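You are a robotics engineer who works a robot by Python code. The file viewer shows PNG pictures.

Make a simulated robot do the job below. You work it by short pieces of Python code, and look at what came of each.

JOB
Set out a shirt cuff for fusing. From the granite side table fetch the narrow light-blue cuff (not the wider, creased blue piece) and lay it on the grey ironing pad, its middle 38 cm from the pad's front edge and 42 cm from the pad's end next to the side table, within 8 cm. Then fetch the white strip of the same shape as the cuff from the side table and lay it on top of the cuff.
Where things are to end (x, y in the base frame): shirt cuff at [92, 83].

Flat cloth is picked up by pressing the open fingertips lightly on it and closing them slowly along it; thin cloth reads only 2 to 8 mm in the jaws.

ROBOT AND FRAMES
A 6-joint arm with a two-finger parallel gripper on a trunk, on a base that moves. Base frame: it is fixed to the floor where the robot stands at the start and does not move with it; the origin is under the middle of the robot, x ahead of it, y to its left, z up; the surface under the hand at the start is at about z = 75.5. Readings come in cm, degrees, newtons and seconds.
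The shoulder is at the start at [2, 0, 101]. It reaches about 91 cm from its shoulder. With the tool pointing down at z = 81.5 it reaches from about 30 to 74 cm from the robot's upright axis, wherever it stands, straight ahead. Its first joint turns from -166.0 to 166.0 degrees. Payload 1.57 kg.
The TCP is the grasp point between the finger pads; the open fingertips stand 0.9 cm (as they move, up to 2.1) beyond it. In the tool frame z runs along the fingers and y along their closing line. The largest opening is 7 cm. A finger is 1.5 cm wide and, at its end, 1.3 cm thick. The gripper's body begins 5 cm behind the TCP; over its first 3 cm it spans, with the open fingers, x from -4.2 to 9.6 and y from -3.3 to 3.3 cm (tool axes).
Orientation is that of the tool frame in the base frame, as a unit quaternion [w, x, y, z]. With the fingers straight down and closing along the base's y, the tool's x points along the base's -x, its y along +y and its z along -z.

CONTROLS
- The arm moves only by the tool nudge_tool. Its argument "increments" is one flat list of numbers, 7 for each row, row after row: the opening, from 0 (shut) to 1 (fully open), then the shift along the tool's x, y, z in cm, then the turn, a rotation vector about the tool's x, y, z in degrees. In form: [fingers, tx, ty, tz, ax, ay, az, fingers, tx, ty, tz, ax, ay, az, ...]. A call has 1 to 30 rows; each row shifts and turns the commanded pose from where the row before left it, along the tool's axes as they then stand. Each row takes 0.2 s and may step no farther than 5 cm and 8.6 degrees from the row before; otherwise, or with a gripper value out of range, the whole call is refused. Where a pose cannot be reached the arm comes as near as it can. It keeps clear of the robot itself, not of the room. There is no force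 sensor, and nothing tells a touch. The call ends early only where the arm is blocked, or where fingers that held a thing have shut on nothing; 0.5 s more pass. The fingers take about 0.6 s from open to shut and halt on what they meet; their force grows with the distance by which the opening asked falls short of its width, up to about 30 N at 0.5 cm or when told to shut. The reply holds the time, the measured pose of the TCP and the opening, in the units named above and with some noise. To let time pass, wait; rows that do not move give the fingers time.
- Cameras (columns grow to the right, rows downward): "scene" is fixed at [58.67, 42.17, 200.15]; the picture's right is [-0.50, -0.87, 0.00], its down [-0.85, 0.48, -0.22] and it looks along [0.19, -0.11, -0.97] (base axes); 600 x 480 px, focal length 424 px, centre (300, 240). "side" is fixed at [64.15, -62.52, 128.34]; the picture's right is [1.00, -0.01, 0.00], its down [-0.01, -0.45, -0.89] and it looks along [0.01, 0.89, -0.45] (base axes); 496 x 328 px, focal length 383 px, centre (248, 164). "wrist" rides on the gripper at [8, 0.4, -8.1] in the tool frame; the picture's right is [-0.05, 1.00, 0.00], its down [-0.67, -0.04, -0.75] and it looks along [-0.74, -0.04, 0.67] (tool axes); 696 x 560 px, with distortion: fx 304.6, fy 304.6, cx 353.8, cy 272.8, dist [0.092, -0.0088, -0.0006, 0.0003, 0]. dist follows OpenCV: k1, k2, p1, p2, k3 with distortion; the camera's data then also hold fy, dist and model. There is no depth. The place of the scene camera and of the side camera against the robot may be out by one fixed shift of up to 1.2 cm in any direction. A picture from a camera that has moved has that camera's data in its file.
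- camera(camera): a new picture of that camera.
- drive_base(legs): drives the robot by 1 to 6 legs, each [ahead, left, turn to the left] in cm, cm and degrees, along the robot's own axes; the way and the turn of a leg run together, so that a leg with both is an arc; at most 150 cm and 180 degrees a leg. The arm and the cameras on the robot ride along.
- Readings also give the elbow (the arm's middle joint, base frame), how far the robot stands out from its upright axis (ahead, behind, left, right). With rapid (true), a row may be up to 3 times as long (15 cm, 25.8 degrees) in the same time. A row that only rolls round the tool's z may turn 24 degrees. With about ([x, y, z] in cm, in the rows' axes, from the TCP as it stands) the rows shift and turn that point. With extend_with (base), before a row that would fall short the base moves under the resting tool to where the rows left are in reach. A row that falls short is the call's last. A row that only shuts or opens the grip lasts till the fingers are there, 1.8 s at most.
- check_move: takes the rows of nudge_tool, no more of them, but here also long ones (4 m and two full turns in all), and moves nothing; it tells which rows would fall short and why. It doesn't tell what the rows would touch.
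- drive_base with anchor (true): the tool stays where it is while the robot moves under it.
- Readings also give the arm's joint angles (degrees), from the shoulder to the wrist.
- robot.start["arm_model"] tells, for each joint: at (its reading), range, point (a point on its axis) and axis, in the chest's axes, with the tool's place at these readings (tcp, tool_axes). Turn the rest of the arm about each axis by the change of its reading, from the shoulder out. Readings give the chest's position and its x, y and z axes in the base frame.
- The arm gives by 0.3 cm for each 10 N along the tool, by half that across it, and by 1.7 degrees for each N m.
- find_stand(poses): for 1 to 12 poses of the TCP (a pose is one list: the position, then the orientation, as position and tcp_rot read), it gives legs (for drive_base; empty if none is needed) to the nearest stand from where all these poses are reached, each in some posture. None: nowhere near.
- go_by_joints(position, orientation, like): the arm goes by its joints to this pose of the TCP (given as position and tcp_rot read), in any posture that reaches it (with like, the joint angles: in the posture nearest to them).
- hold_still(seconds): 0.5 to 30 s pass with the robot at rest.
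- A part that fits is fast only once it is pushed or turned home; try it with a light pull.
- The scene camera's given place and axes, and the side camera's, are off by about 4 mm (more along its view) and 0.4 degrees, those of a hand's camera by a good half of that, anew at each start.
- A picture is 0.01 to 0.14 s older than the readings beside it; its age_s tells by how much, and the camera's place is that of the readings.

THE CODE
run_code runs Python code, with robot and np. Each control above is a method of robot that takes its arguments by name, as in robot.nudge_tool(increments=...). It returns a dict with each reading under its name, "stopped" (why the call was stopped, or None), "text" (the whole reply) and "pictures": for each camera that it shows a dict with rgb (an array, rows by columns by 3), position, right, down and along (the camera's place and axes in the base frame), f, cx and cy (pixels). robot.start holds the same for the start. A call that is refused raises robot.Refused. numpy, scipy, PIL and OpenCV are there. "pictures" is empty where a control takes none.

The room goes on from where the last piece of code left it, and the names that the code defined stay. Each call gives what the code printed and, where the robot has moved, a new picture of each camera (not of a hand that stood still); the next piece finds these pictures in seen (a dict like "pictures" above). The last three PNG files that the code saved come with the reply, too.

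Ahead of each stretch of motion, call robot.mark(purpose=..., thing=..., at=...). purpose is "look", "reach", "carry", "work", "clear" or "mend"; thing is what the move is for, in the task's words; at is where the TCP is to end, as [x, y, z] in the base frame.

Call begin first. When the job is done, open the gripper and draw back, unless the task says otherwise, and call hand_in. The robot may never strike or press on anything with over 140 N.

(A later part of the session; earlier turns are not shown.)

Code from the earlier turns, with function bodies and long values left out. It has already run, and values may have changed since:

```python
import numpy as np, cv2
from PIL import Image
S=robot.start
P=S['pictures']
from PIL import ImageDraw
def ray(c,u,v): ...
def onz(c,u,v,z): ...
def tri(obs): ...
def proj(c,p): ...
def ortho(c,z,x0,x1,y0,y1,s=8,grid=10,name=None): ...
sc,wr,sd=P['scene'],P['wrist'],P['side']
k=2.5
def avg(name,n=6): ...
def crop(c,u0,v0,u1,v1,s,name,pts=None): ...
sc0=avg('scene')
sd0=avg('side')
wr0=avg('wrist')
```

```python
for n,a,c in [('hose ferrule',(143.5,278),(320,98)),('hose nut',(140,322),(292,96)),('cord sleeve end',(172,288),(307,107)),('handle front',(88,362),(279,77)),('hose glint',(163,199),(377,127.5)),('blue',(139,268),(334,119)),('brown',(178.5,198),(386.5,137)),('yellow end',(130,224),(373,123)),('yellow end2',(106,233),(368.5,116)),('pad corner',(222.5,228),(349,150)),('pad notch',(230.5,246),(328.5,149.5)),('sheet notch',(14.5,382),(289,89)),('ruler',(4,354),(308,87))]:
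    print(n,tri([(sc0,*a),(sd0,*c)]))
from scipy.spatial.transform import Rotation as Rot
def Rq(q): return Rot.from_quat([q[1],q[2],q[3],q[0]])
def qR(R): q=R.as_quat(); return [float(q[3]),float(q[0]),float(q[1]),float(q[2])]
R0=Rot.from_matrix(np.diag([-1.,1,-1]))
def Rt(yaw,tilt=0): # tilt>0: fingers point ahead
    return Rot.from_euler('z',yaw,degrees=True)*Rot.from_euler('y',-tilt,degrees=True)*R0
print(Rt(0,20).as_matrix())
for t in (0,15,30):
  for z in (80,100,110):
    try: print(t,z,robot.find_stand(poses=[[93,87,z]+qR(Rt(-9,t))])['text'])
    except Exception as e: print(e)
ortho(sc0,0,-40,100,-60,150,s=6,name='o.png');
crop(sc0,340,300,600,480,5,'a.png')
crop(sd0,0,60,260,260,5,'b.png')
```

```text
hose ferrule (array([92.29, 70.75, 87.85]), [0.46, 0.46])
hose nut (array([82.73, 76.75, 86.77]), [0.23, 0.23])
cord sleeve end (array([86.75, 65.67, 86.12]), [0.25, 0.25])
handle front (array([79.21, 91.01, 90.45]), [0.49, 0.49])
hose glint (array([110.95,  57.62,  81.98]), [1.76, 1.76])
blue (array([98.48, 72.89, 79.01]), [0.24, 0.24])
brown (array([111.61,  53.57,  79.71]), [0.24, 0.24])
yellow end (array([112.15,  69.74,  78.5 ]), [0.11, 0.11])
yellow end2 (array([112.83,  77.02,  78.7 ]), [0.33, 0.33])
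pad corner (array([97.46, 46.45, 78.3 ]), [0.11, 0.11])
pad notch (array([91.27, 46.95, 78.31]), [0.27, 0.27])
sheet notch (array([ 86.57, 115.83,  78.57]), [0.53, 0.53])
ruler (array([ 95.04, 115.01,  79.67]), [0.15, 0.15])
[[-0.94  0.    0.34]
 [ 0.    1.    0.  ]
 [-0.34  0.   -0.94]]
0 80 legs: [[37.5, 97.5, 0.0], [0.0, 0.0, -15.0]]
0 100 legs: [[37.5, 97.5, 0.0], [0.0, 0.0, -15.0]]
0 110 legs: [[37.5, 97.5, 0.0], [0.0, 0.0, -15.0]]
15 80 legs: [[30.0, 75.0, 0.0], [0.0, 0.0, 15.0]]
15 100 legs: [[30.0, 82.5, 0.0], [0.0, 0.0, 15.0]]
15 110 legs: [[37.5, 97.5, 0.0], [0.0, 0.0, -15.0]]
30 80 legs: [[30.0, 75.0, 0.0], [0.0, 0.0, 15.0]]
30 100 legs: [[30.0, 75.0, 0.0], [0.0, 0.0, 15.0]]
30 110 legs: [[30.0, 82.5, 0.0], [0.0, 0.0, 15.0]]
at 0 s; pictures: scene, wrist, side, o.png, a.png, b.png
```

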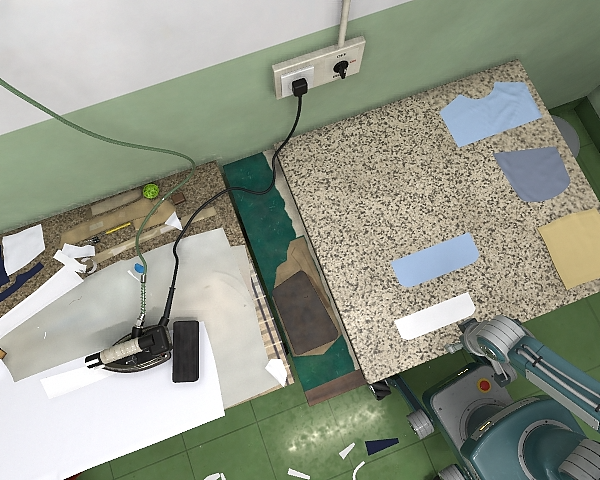

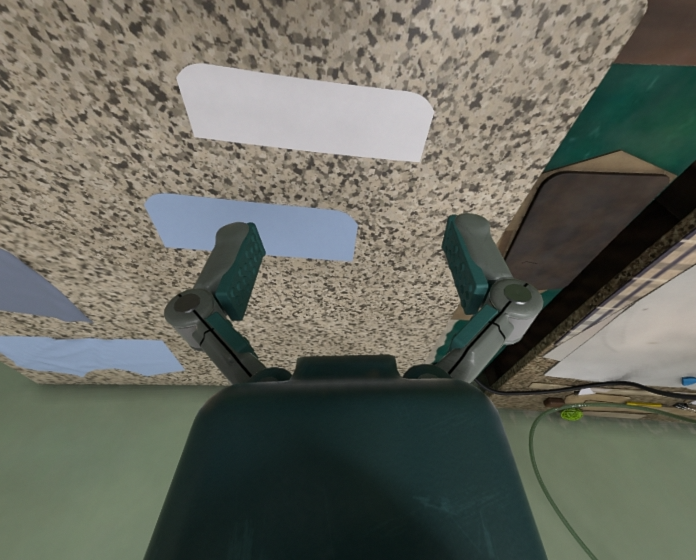

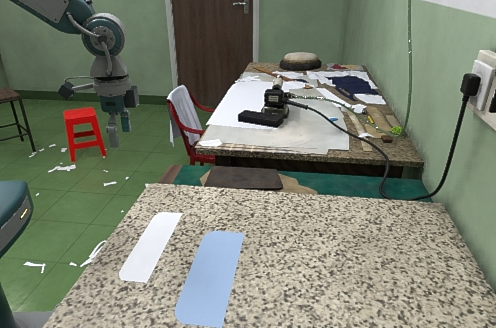

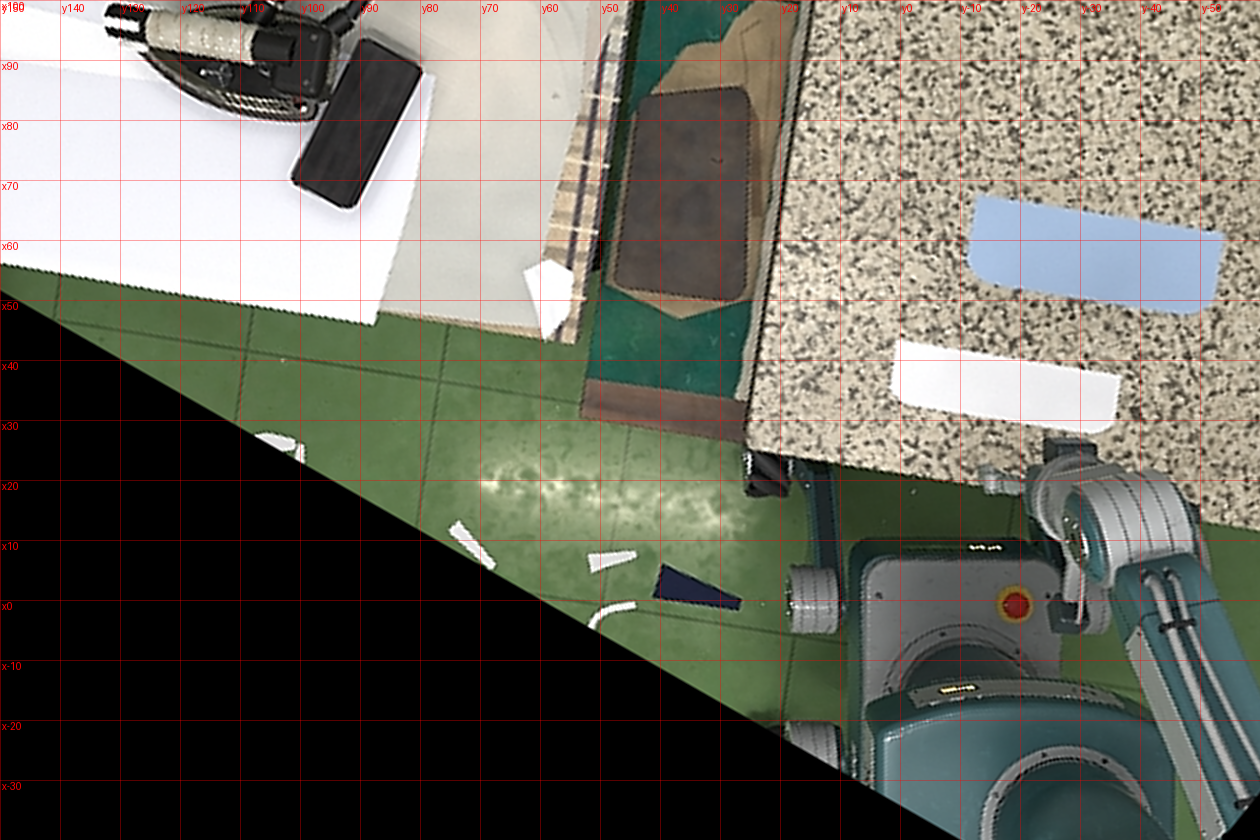

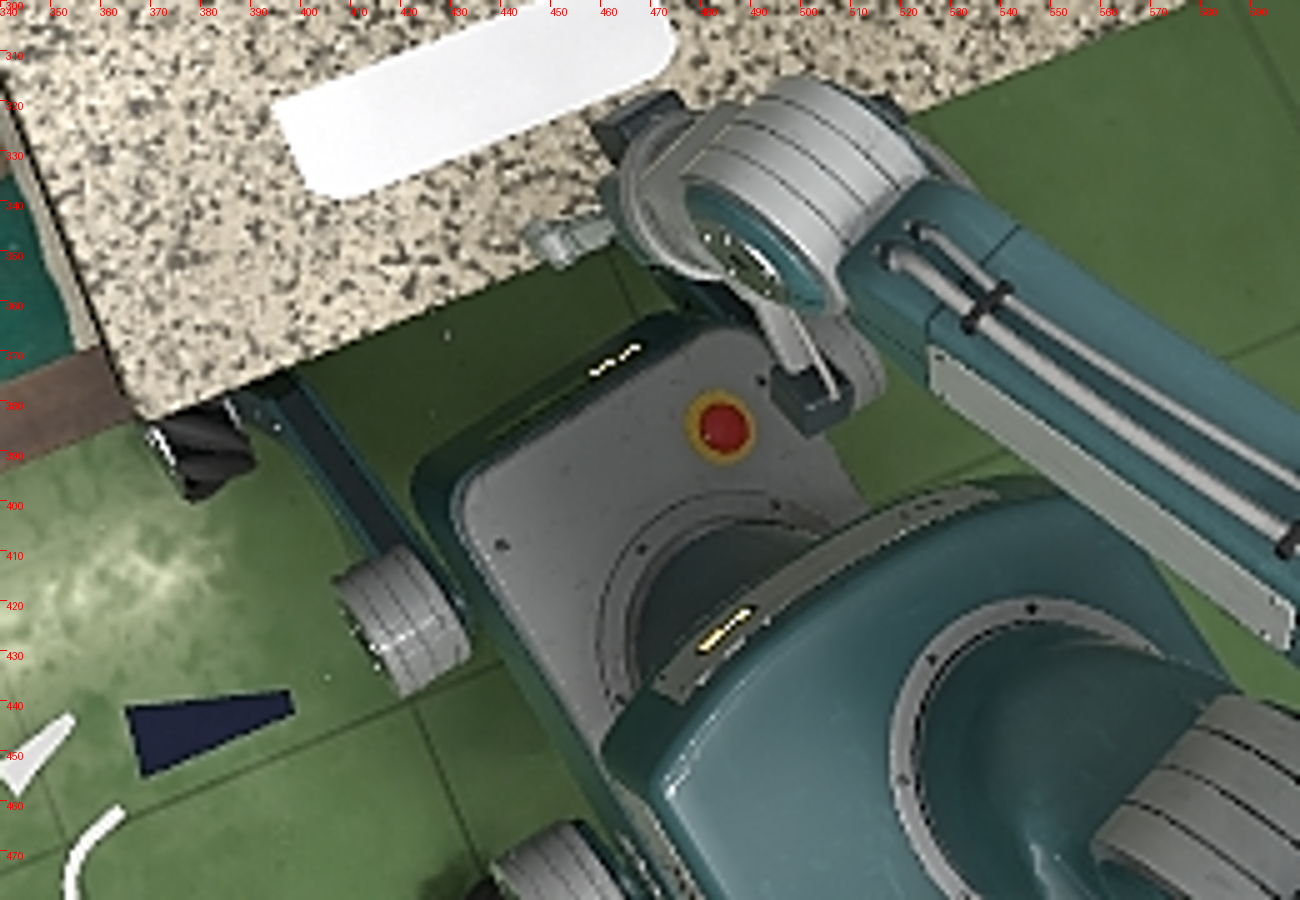

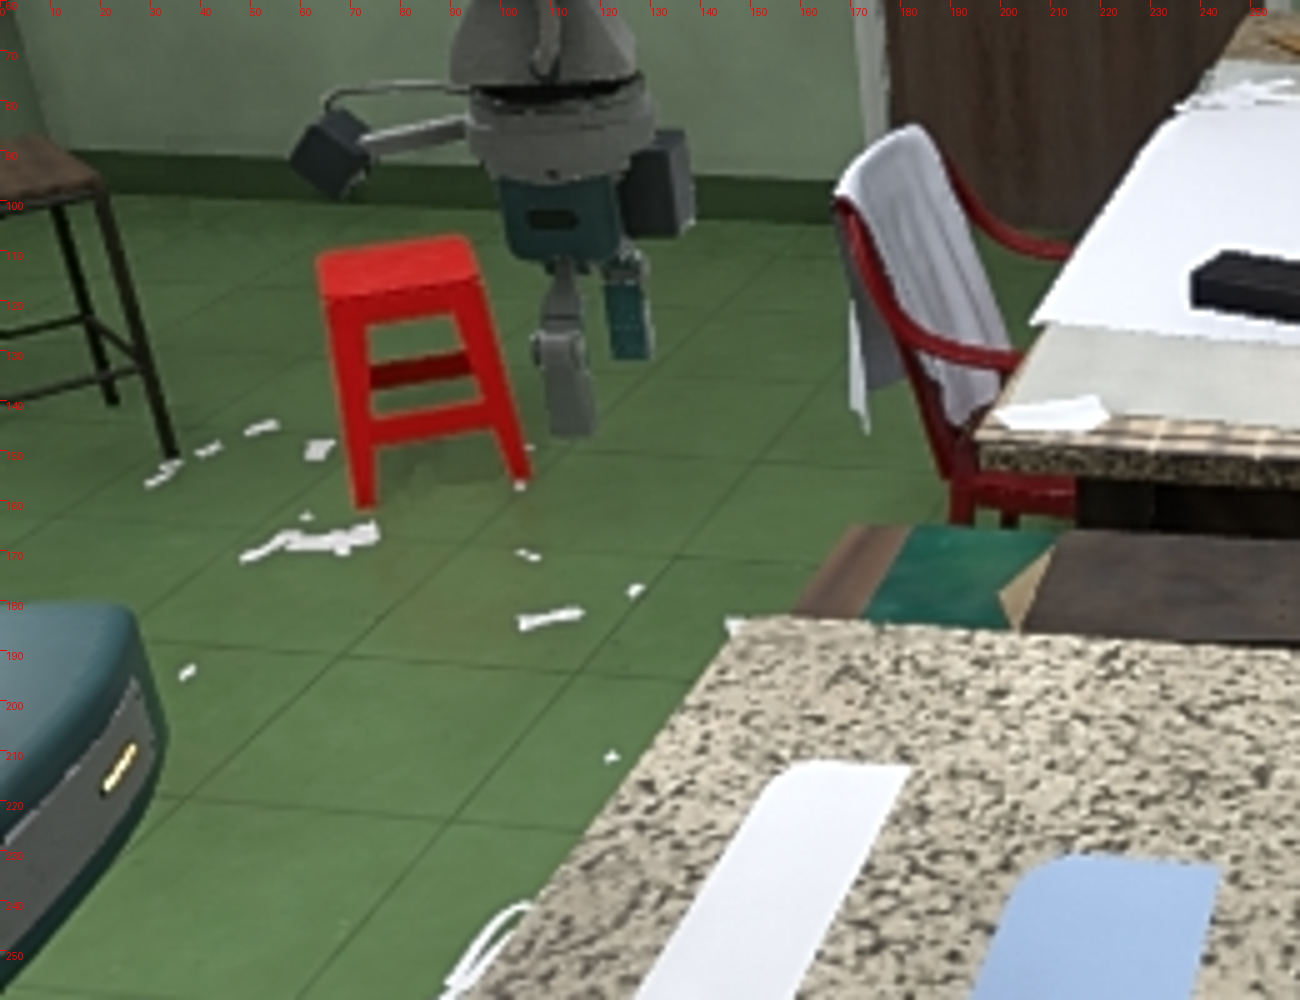

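```python
print('torso light',tri([(sc0,485,426),(sd0,24,213)]))
print('bench corner',tri([(sc0,309.5,406),(sd0,170,165)]))
for z in (70,78,82): print('torso corners',z,onz(sc0,461,450,z),onz(sc0,473,460,z),onz(sc0,550,397,z))
for z in (7,12): print('wheel',onz(sc0,378,400,z),onz(sc0,391,393,z),onz(sc0,370,386,z))
for z in (50,55,60): print('chair arm',onz(sc0,78,476,z),onz(sd0,203,133,z))
for y in (115,120,125): 
    o,d=ray(sd0,168,100);print('chair back',o+d*(y-o[1])/d[1])
for y in (52,55): 
    for u in (215,231):
        o,d=ray(sd0,u,160);print('leg',o+d*(y-o[1])/d[1])
def piece(c,z,box,kind,s=10):
    x0,x1,y0,y1=box
    im=ortho(c,z,x0,x1,y0,y1,s=s,grid=0).astype(int)
    m=(im[...,2]-im[...,0]>22) if kind=='b' else ((im.min(-1)>175)&(im[...,2]-im[...,0]>-8))
    m=cv2.morphologyEx(m.astype(np.uint8),cv2.MORPH_OPEN,np.ones((5,5),np.uint8))
    cs,_=cv2.findContours(m,cv2.RETR_EXTERNAL,cv2.CHAIN_APPROX_NONE);cn=max(cs,key=cv2.contourArea)[:,0]
    W=np.stack([x1-(cn[:,1]+.5)/s,y1-(cn[:,0]+.5)/s],-1).astype(np.float32)
    (cx,cy),(a,b),an=cv2.minAreaRect(W)
    if a>b: a,b,an=b,a,an-90
    return np.array([cx,cy,a,b,an,cv2.contourArea(W)])
for c in (sc0,sd0,wr0):
    print(piece(c,75.6,(48,70,-25,15),'b'),piece(c,75.6,(36,52,-12,22),'w'))
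q=qR(Rt(-9))
for ps in ([[91.5,75,101],[94.5,95,80.5]],[[91,76,114],[94.5,95,80.5]],[[91,70,101]],[[85,70,101]],[[88,80,101]],[[80,80,101]],[[80,60,101]],[[85,100,101]]):
    print(ps,robot.find_stand(poses=[p+q for p in ps])['text'])
```

```text
torso light (array([14.24, 10.88, 79.31]), [0.04, 0.04])
bench corner (array([40.47, 49.26, 71.94]), [0.28, 0.28])
torso corners 70 [ 9.04 18.06 70.  ] [ 5.22 16.61 70.  ] [  7.91 -12.48  70.  ]
torso corners 78 [12.09 19.54 78.  ] [ 8.5  18.18 78.  ] [11.03 -9.12 78.  ]
torso corners 82 [13.62 20.28 82.  ] [10.15 18.97 82.  ] [12.59 -7.44 82.  ]
wheel [19.14 26.09  7.  ] [18.77 19.7   7.  ] [25.72 26.05  7.  ]
wheel [20.16 26.51 12.  ] [19.8  20.28 12.  ] [26.57 26.47 12.  ]
chair arm [ 56.39 125.96  50.  ] [ 42.29 131.17  50.  ]
chair arm [ 56.46 123.17  55.  ] [ 43.68 118.81  55.  ]
chair arm [ 56.54 120.38  60.  ] [ 45.08 106.44  60.  ]
chair back [ 28.32 115.    73.58]
chair back [ 27.31 120.    72.04]
chair back [ 26.3  125.    70.49]
leg [54.7  52.   72.34]
leg [60.03 52.   72.3 ]
leg [54.46 55.   70.87]
leg [59.92 55.   70.83]
[ 57.79  -4.17   8.97  25.93  -8.97 221.74] [ 44.1    5.11   6.48  23.52  -8.91 143.4 ]
[ 57.93  -4.57   9.09  26.04  -8.45 225.76] [ 44.23   4.61   6.7   23.77  -8.63 150.07]
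[ 58.08  -5.54   9.87  25.99  -9.01 200.97] [ 43.9    3.8    6.48  23.47  -8.97 145.01]
[[91.5, 75, 101], [94.5, 95, 80.5]] legs: [[37.5, 97.5, 0.0], [0.0, 0.0, -15.0]]
[[91, 76, 114], [94.5, 95, 80.5]] legs: [[37.5, 97.5, 0.0], [0.0, 0.0, -15.0]]
[[91, 70, 101]] legs: [[30.0, 75.0, 0.0], [0.0, 0.0, 15.0]]
[[85, 70, 101]] legs: [[30.0, 75.0, 0.0], [0.0, 0.0, 15.0]]
[[88, 80, 101]] legs: [[30.0, 75.0, 0.0], [0.0, 0.0, 15.0]]
[[80, 80, 101]] legs: [[22.5, 75.0, 0.0]]
[[80, 60, 101]] legs: [[22.5, 52.5, 0.0], [0.0, 0.0, -15.0]]
[[85, 100, 101]] legs: [[30.0, 90.0, 0.0], [0.0, 0.0, 15.0]]
at 0 s; pictures: scene, wrist, side
```

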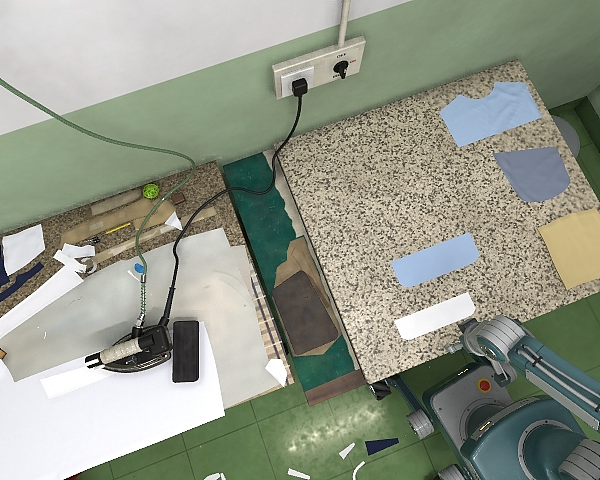

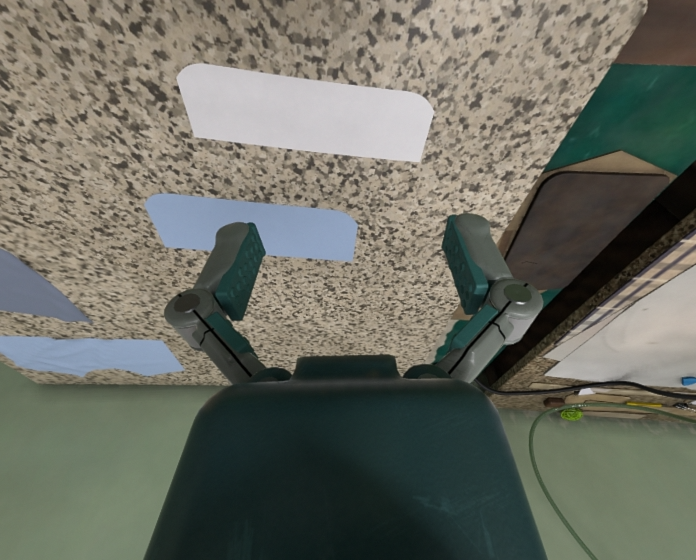

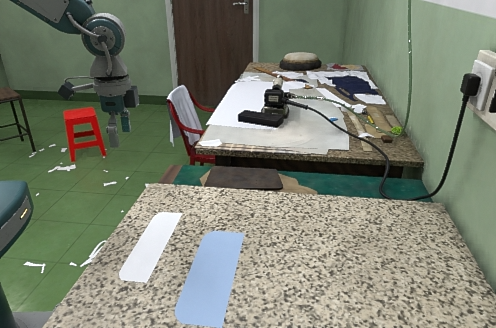

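```python
from scipy.spatial.transform import Slerp
from scipy.special import comb
cmd={'p':np.array(S['position'],float),'R':Rq(S['tcp_rot']),'g':1.0}
def rows_for(poses):
    p,R=cmd['p'].copy(),cmd['R'];out=[]
    for q,Q,g in poses:
        out+=[float(g)]+[float(v) for v in R.inv().apply(np.asarray(q,float)-p)]+[float(v) for v in (R.inv()*Q).as_rotvec(degrees=True)]
        p,R=np.asarray(q,float),Q
    return out
def run(poses,show=True):
    global last
    last=robot.nudge_tool(increments=rows_for(poses))
    cmd.update(p=np.asarray(poses[-1][0],float),R=poses[-1][1],g=poses[-1][2])
    if show: print('cmd',cmd['p'],'meas',last['position'],last['tcp_rot'],'gap',last['finger_gap'],'stopped',last['stopped'],'t',last['time_s'])
    return last
def bez(ctrl,R1=None,g1=None,v=3.5,n=None):
    C=np.array([cmd['p']]+[np.asarray(c,float) for c in ctrl]);m=len(C)-1
    t=np.linspace(0,1,400)[:,None];B=sum(comb(m,i)*t**i*(1-t)**(m-i)*C[i] for i in range(m+1))
    s=np.r_[0,np.cumsum(np.linalg.norm(np.diff(B,axis=0),axis=1))]
    R1=cmd['R'] if R1 is None else R1;g1=cmd['g'] if g1 is None else g1
    ang=np.degrees((cmd['R'].inv()*R1).magnitude())
    n=n or max(2,int(np.ceil(max(s[-1]*1.4/v,ang*1.4/7.5))))
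    sl=Slerp([0,1],Rot.concatenate([cmd['R'],R1]));out=[]
    for i in range(1,n+1):
        u=i/n;u=0.25*u+0.75*(3*u*u-2*u**3);u=min(u,1)
        out.append((np.array([np.interp(u*s[-1],s,B[:,j]) for j in range(3)]),sl(u),cmd['g']+(g1-cmd['g'])*u))
    return out
eL=np.array([np.sin(np.radians(9)),np.cos(np.radians(9)),0]);eW=np.array([eL[1],-eL[0],0]);ez=np.array([0,0,1.])
gp=np.array([57.65,-5.4,0])+8.8*eL
path=bez([gp+ez*92,gp+ez*79.5],Rt(-9),5/7)
print(robot.check_move(increments=rows_for(path))['text'])
robot.mark(purpose='reach',thing='light-blue shirt cuff',at=[float(gp[0]),float(gp[1]),76.9])
r=run(path);print(r['text'])
wr1=avg('wrist');sd1=avg('side');sc1=avg('scene')
crop(wr1,100,100,600,400,3,'a.png');crop(sd1,170,170,280,290,9,'b.png',[r['position']])
```

```text
every row is in reach
cmd [59.03  3.29 79.5 ] meas [59.15, 3.2, 79.51] [0.0, 0.079, 0.997, 0.0] gap 4.9 stopped None t 3.9
time_s: 3.9
position: [59.15, 3.2, 79.51]
tcp_rot: [0.0, 0.079, 0.997, 0.0]
finger_gap: 4.9
joint angles: [-3.2, 48.5, 0.0, 88.0, 0.0, 43.5, 12.3]
elbow: [31.62, 1.55, 122.35]
joints allow a turn about the tool's z of: [160.0, -180.0]
robot x, y, heading: [0.17, 0.24, 0.0]
stands out: [64.0, 32.5, 28.6, 28.5]
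chest position: [0.13, 0.08, 100.83]
chest axes: [[1.0, 0.0, -0.0017], [0.0, 1.0, -0.0008], [0.0017, 0.0008, 1.0]]
at 4 s; pictures: scene, wrist, side, a.png, b.png
```

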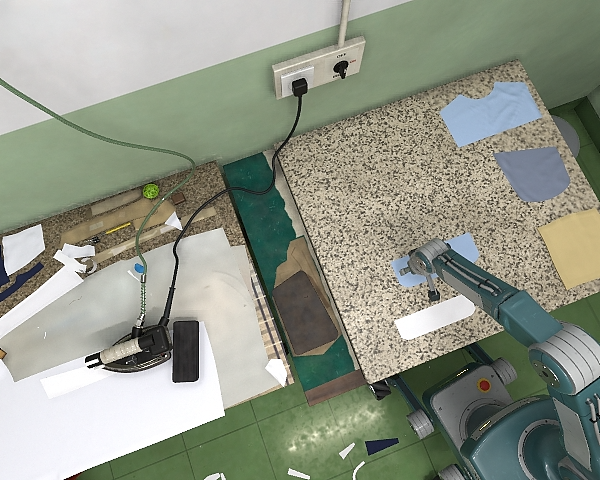

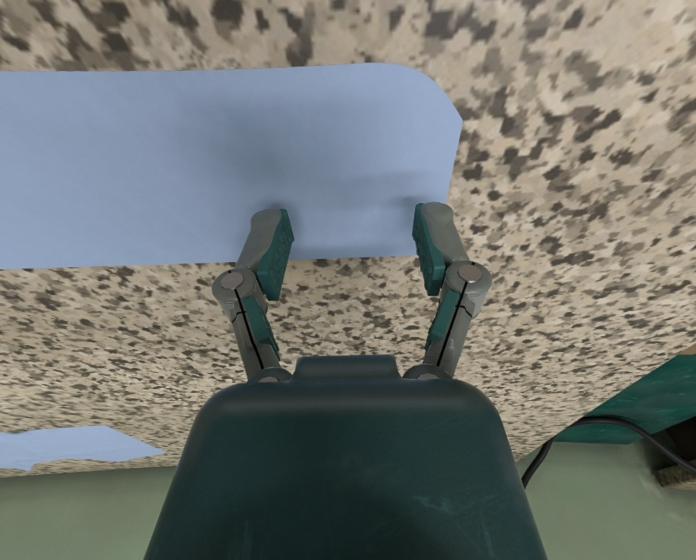

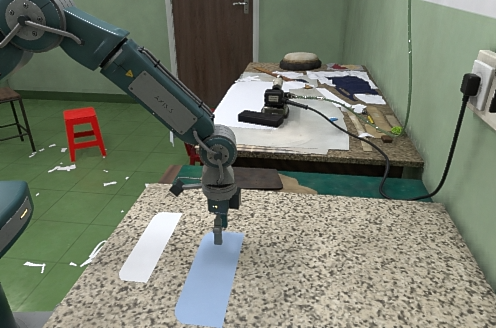

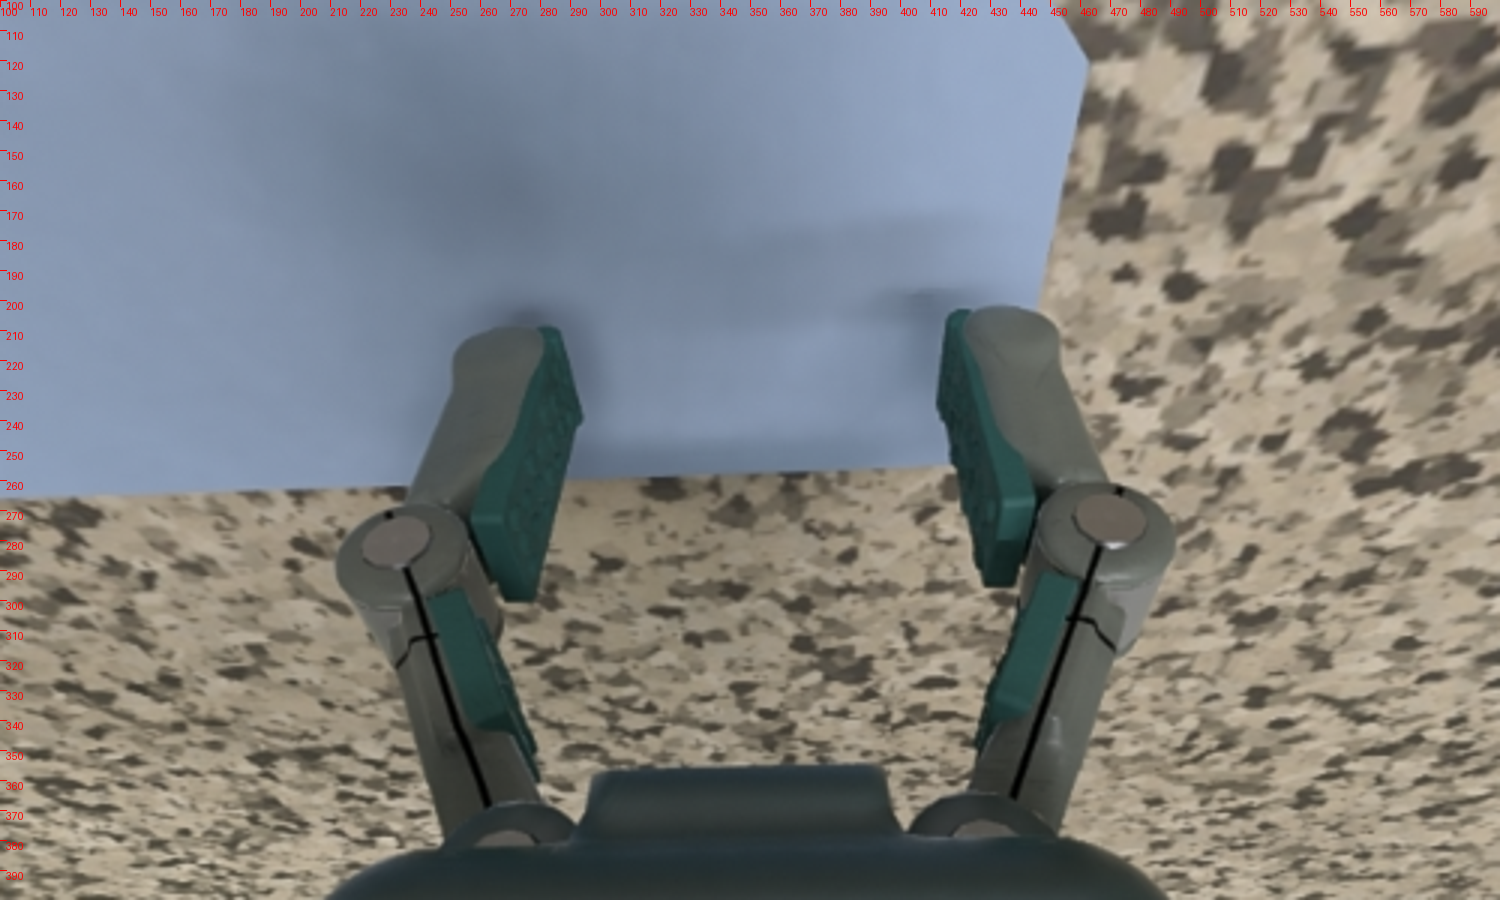

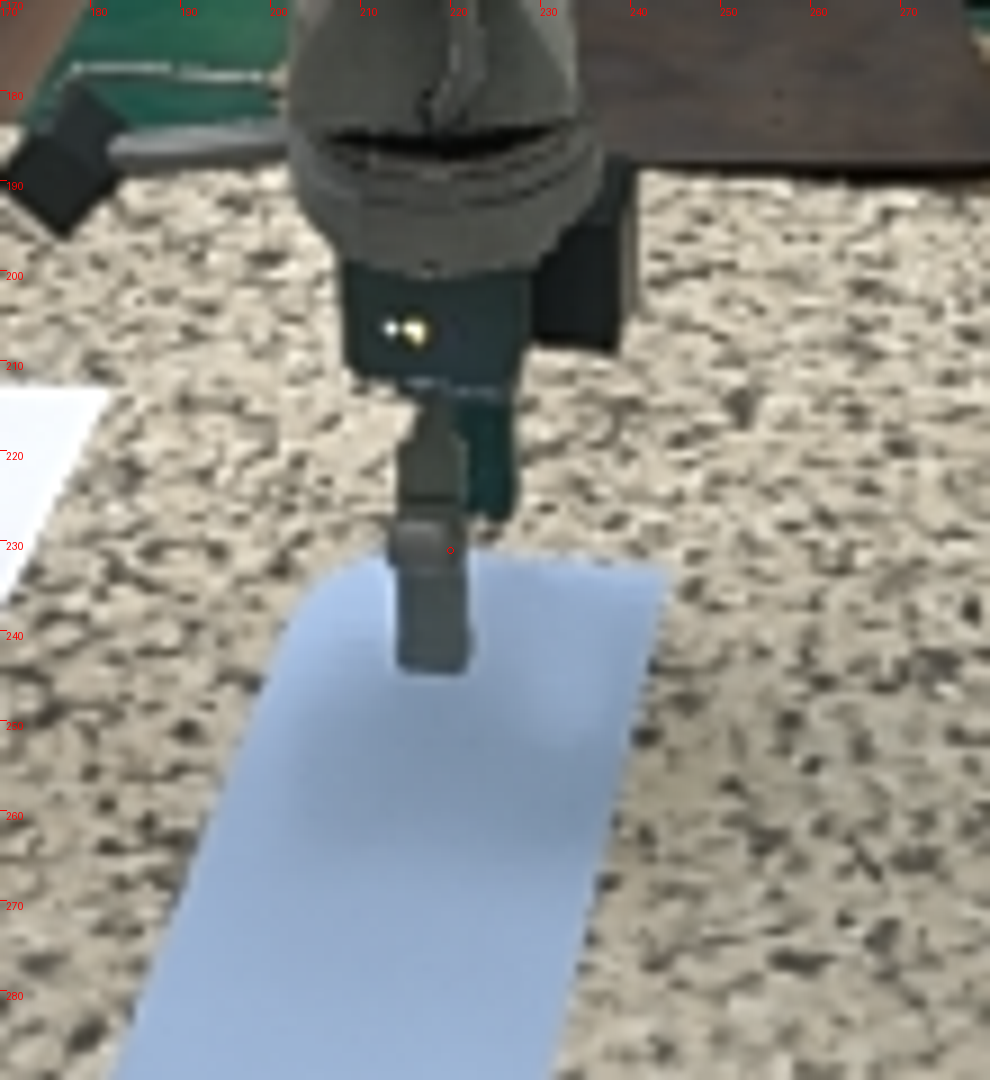

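```python
def planez(c1,c2,box,zs):
    out=[]
    for z in zs:
        a=ortho(c1,z,*box,s=10,grid=0).mean(-1).astype(np.float32);b=ortho(c2,z,*box,s=10,grid=0).mean(-1).astype(np.float32)
        sh,resp=cv2.phaseCorrelate(a.copy(),b.copy(),cv2.createHanningWindow(a.shape[::-1],cv2.CV_32F))
        print(round(z,2),'corr',round(np.corrcoef(a.ravel(),b.ravel())[0,1],3),'shift x,y',-round(sh[1]/10,2),-round(sh[0]/10,2),round(resp,2))
planez(wr0,wr1,(52,62,8,18),np.arange(75.1,76,0.2))
planez(wr0,wr1,(64,76,-16,-6),np.arange(75.1,76,0.2))
print(tri([(wr0,357.6,226.5),(wr1,462.7,121)]))
def totool(c,r):
    R=Rq(r['tcp_rot']).inv();d=dict(c);d['position']=R.apply(c['position']-np.array(r['position']))
    for k in ('right','down','along'): d[k]=R.apply(c[k])
    return d
def onx(c,u,v,x): o,d=ray(c,u,v);return o+d*(x-o[0])/d[0]
t0=totool(wr0,S);t1=totool(wr1,r)
print('pivots',onx(t0,187,302,.85),onx(t0,518,293,.85),onx(t1,232,280.5,.85),onx(t1,470,273.5,.85))
print('tips',onx(t0,253,222.5,.7),onx(t0,449,215.5,.7),onx(t1,285,209,.7),onx(t1,417,203.5,.7))
for uv in [(462.7,121),(446,200),(300,67),(100,71),(350,257.5),(150,264.5)]:
    p=onz(wr1,*uv,75.6)-np.array(r['position']);print(uv,round(p@eW,2),round(p@eL,2))
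```

```text
75.1 corr -0.15 shift x,y -0.43 0.26 0.61
75.3 corr -0.126 shift x,y -0.37 0.17 0.62
75.5 corr -0.093 shift x,y -0.32 0.07 0.66
75.7 corr -0.062 shift x,y -0.24 -0.02 0.67
75.9 corr -0.046 shift x,y -0.21 -0.14 0.73
75.1 corr -0.498 shift x,y -0.2 -0.17 0.49
75.3 corr -0.484 shift x,y -0.27 -0.04 0.44
75.5 corr -0.49 shift x,y -0.33 0.07 0.47
75.7 corr -0.502 shift x,y -0.42 0.2 0.44
75.9 corr -0.503 shift x,y -0.51 0.32 0.49
(array([56.51,  7.67, 76.72]), [0.12, 0.12])
pivots [ 0.85 -4.78 -2.59] [ 0.85  4.79 -2.66] [ 0.85 -3.81 -1.82] [ 0.85  3.62 -1.87]
tips [ 0.7  -3.74  1.24] [0.7  3.71 1.15] [ 0.7  -2.76  2.07] [0.7  2.56 2.04]
(462.7, 121) -2.9 4.24
(446, 200) 0.55 4.25
(300, 67) -4.93 -1.51
(100, 71) -4.94 -8.04
(350, 257.5) 4.07 -0.45
(150, 264.5) 4.06 -11.63
at 4 s; pictures: none, as the robot has not moved
```

```python
def ext(g): s=0.714-(7-g)/8; return 2.1-4*(1-np.sqrt(1-s*s))
gp=cmd['p']-0.4*eW; gp[2]=75.42+ext(4.9)
robot.mark(purpose='reach',thing='light-blue shirt cuff',at=gp.tolist())
r=run(bez([gp],n=4));print(r['text'])
```

```text
cmd [58.63  3.35 77.09] meas [58.6, 3.11, 77.21] [0.0, 0.079, 0.997, 0.001] gap 4.91 stopped None t 5.1
time_s: 5.1
position: [58.6, 3.11, 77.21]
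tcp_rot: [0.0, 0.079, 0.997, 0.001]
finger_gap: 4.91
joint angles: [-3.2, 50.3, 0.0, 89.0, 0.0, 40.6, 12.3]
elbow: [32.28, 1.86, 121.34]
joints allow a turn about the tool's z of: [160.0, -180.0]
robot x, y, heading: [0.18, 0.24, 0.0]
stands out: [63.5, 32.5, 28.6, 28.5]
chest position: [0.12, 0.08, 100.83]
chest axes: [[1.0, 0.0, -0.0015], [0.0, 1.0, -0.0008], [0.0015, 0.0008, 1.0]]
at 5 s; pictures: scene, wrist, side
```

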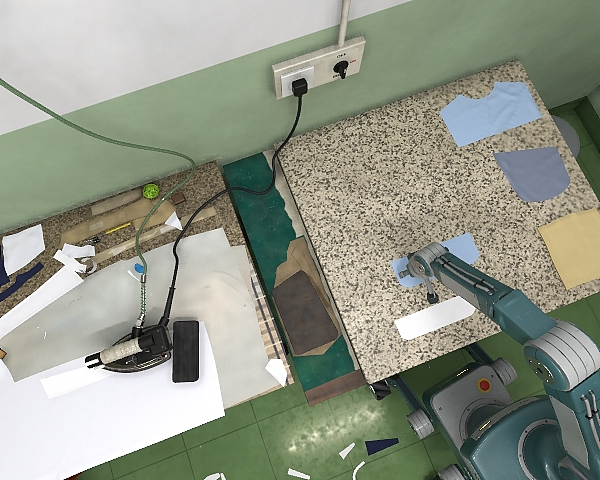

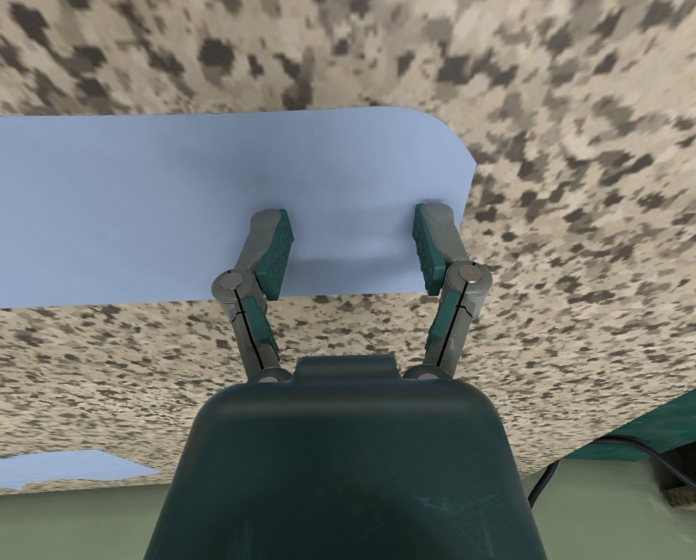

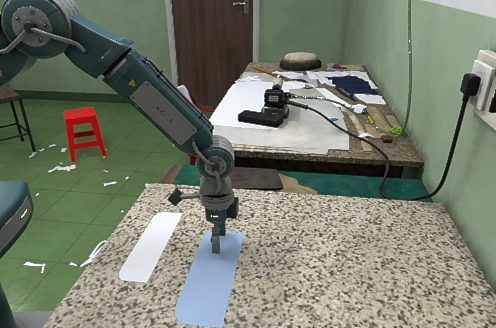

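```python
def pinch(ztip,g0=5.0,n=12):
    p=cmd['p'].copy();out=[]
    for g in np.linspace(g0,0,n+1)[1:]:
        out.append((np.array([p[0],p[1],ztip+ext(g)]),cmd['R'],max(g,0)/7))
    return out
pp=pinch(75.36)
robot.mark(purpose='reach',thing='light-blue shirt cuff',at=pp[-1][0].tolist())
r=run(pp);print(r['text'])
crop(avg('side'),160,190,280,328,7,'b.png')
```

```text
cmd [58.63  3.35 77.41] meas [58.55, 3.44, 77.7] [0.001, 0.079, 0.997, 0.0] gap 0.87 stopped None t 19.3
time_s: 19.3
position: [58.55, 3.44, 77.7]
tcp_rot: [0.001, 0.079, 0.997, 0.0]
finger_gap: 0.87
joint angles: [-3.4, 49.7, 0.0, 89.3, -0.1, 40.8, 12.6]
elbow: [31.8, 1.56, 121.59]
joints allow a turn about the tool's z of: [160.0, -180.0]
robot x, y, heading: [0.17, 0.24, 0.0]
stands out: [63.4, 32.5, 28.6, 28.5]
chest position: [0.11, 0.08, 100.83]
chest axes: [[1.0, 0.0, -0.0015], [0.0, 1.0, -0.0008], [0.0015, 0.0008, 1.0]]
at 19 s; pictures: scene, wrist, side, b.png
```

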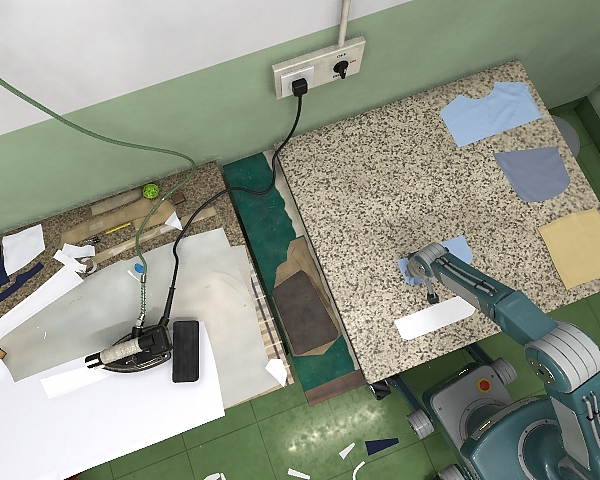

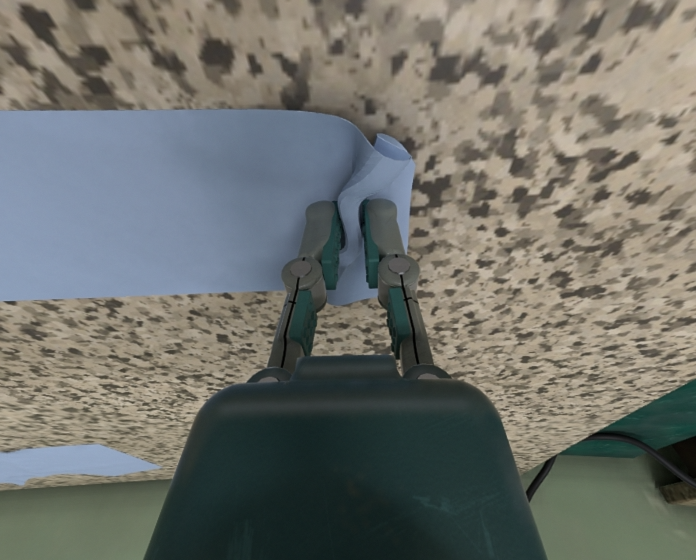

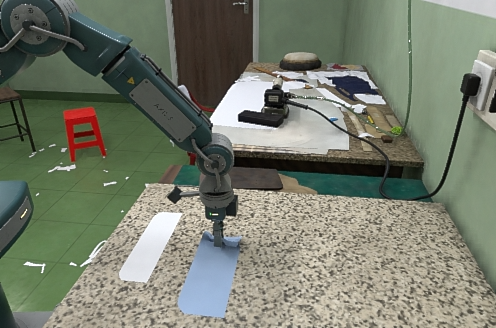

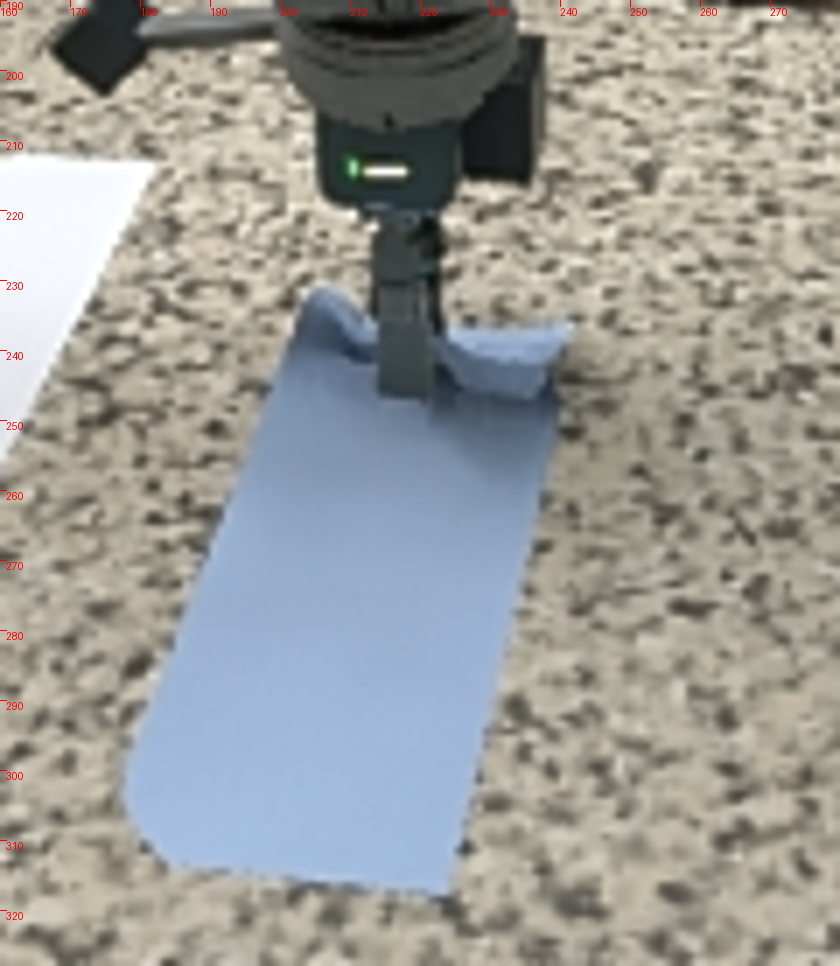

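```python
path=bez([[58.6,3.3,88],[57.5,-6,104],[56,-7,114],[50,-7,118]],v=3.5)
print(len(path),robot.check_move(increments=rows_for(path))['text'])
robot.mark(purpose='carry',thing='light-blue shirt cuff',at=[50,-7,118])
r=run(path);print(r['text'])
sd2=avg('side');wr2=avg('wrist');sc2=avg('scene')
crop(sd2,90,30,230,230,5,'b.png',[r['position']])
```

```text
18 every row is in reach
cmd [ 50.  -7. 118.] meas [49.83, -7.0, 118.16] [0.001, 0.079, 0.997, 0.0] gap 0.84 stopped None t 23.3
time_s: 23.3
position: [49.83, -7.0, 118.16]
tcp_rot: [0.001, 0.079, 0.997, 0.0]
finger_gap: 0.84
joint angles: [8.3, 13.6, 0.0, 79.2, -0.1, 87.1, 0.8]
elbow: [13.95, -1.93, 135.31]
joints allow a turn about the tool's z of: [170.0, -170.0]
robot x, y, heading: [0.17, 0.24, 0.0]
stands out: [54.2, 32.5, 28.6, 28.5]
chest position: [0.1, 0.12, 100.95]
chest axes: [[1.0, 0.0, -0.0011], [0.0, 1.0, -0.0005], [0.0011, 0.0005, 1.0]]
at 25 s; pictures: scene, wrist, side, b.png
```

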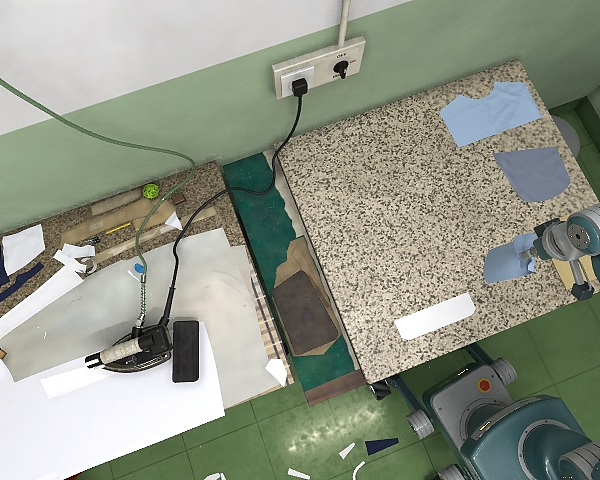

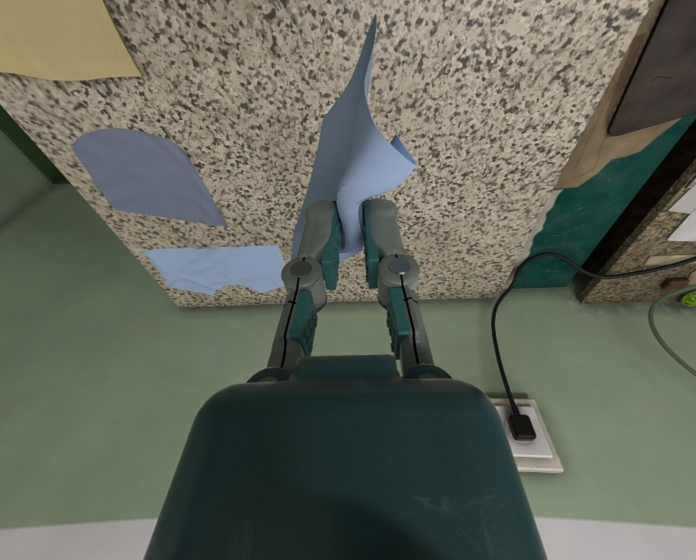

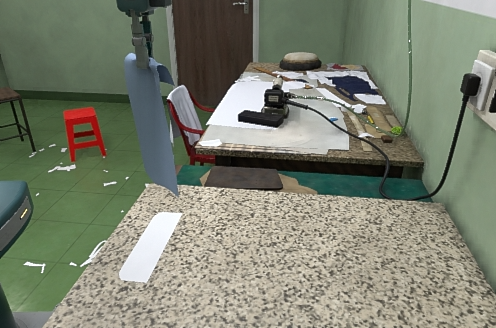

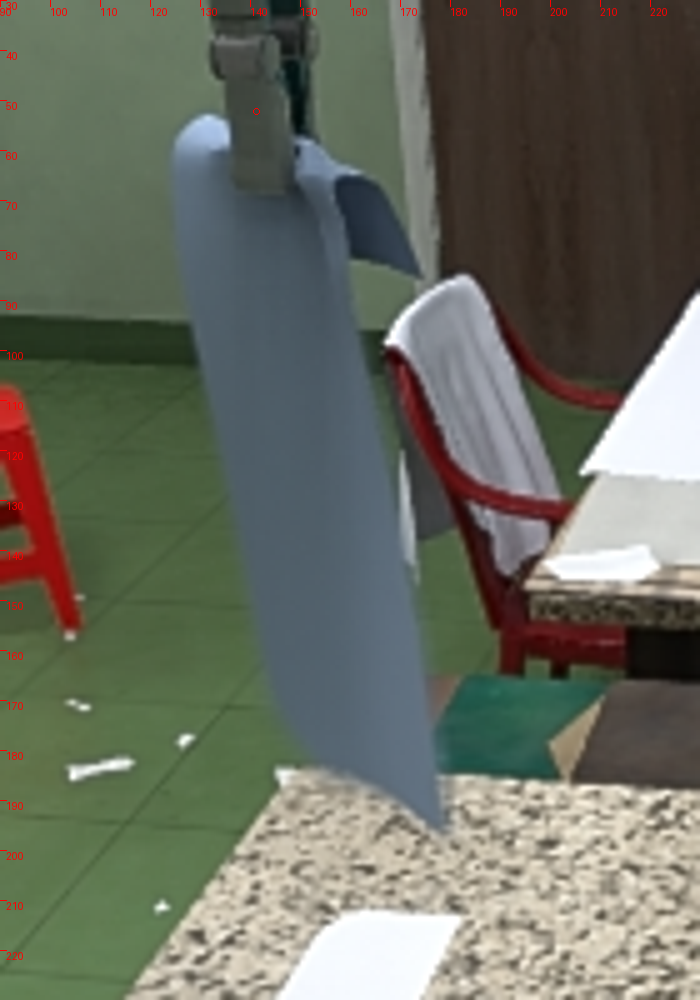

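```python
sd2=avg('side');wr2=avg('wrist');sc2=avg('scene')
crop(sc2,470,210,570,300,10,'a.png',[r['position']])
crop(wr2,260,0,460,300,4,'c.png')
crop(sd2,110,40,200,210,6,'b.png',[r['position']])
o,d=ray(sd2,179,196.5)
for y in range(-14,-2,2):
    p=o+d*(y-o[1])/d[1];print(p,proj(sc2,p),proj(wr2,p+[-.2,-1.1,0]))
```

```text
[ 54.6  -14.    98.64] [505.98 235.86] [279.67 152.81]
[ 54.2  -12.    97.42] [498.04 242.23] [300.04 138.12]
[ 53.81 -10.    96.19] [490.23 248.5 ] [320.13 123.44]
[53.42 -8.   94.97] [482.55 254.66] [340.01 108.73]
[53.02 -6.   93.74] [474.99 260.72] [359.74  93.95]
[52.63 -4.   92.52] [467.56 266.68] [379.38  79.09]
at 25 s; pictures: a.png, c.png, b.png
```

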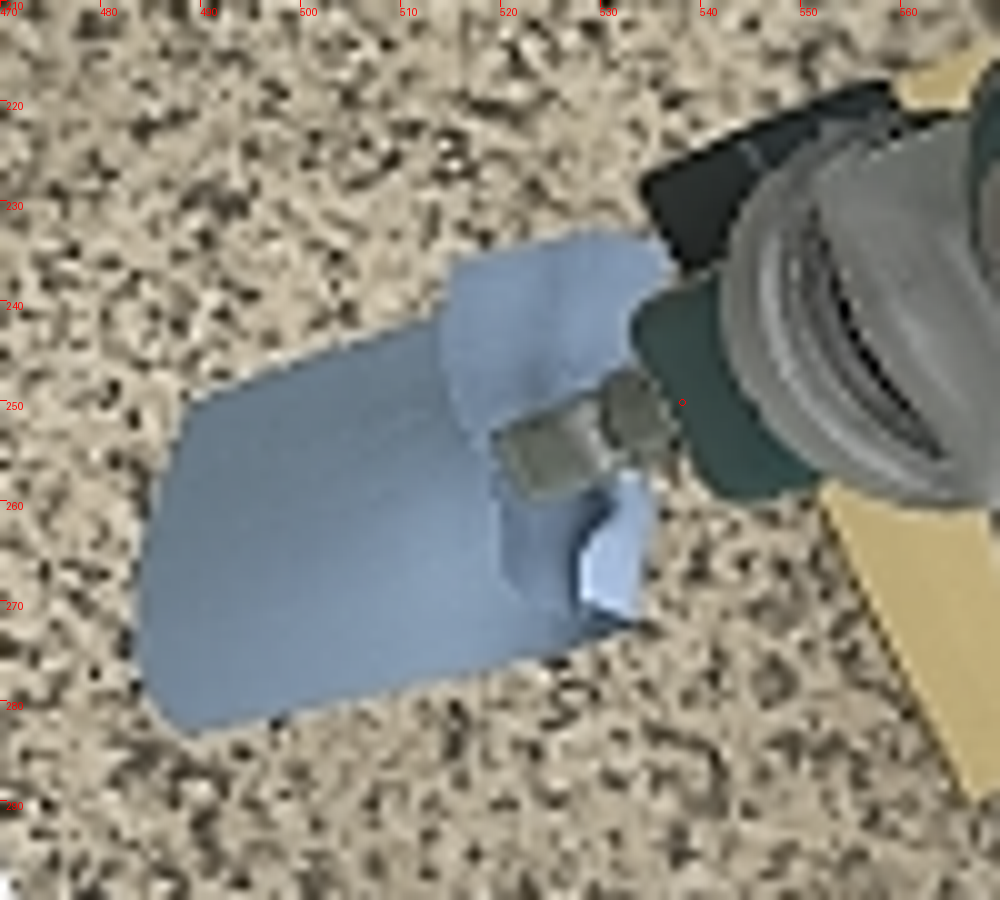

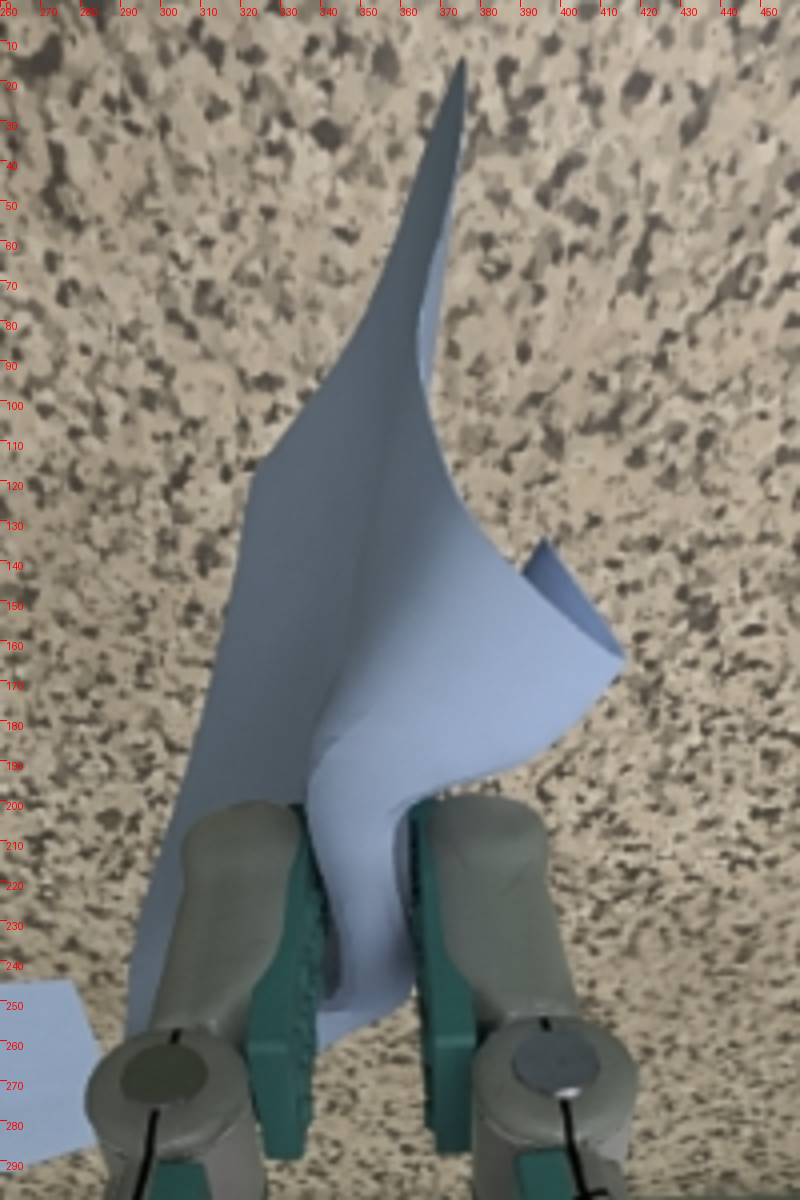

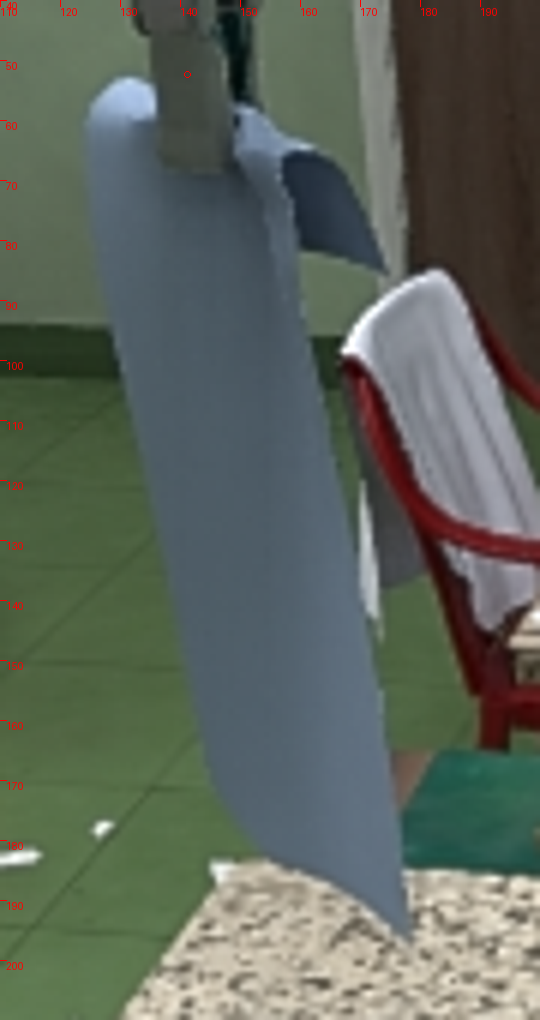

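```python
print(tri([(sc2,488.8,250.3),(sd2,179,196.5)]),tri([(sc2,489,283.5),(sd2,146,172)]),tri([(sc2,484,277),(sd2,154,183.5)]))
robot.mark(purpose='carry',thing='light-blue shirt cuff',at=[53,78,118])
r=robot.drive_base(legs=[[3,85,0]]);print(r['text'])
```

```text
(array([53.66, -9.54, 95.91]), [0.06, 0.06]) (array([47.13, -3.96, 97.5 ]), [0.22, 0.22]) (array([48.66, -4.72, 95.62]), [0.02, 0.02])
time_s: 29.9
position: [52.69, 76.79, 118.08]
tcp_rot: [0.0, 0.077, 0.997, -0.001]
finger_gap: 0.84
joint angles: [8.5, 13.7, 0.0, 79.1, 0.0, 87.1, 0.6]
elbow: [16.92, 81.72, 135.34]
robot x, y, heading: [2.79, 83.76, 0.3]
stands out: [54.2, 32.9, 31.2, 31.1]
chest position: [2.93, 83.67, 100.9]
chest axes: [[1.0, 0.0059, -0.0012], [-0.0059, 1.0, -0.0008], [0.0012, 0.0008, 1.0]]
at 30 s; pictures: scene, wrist, side
```

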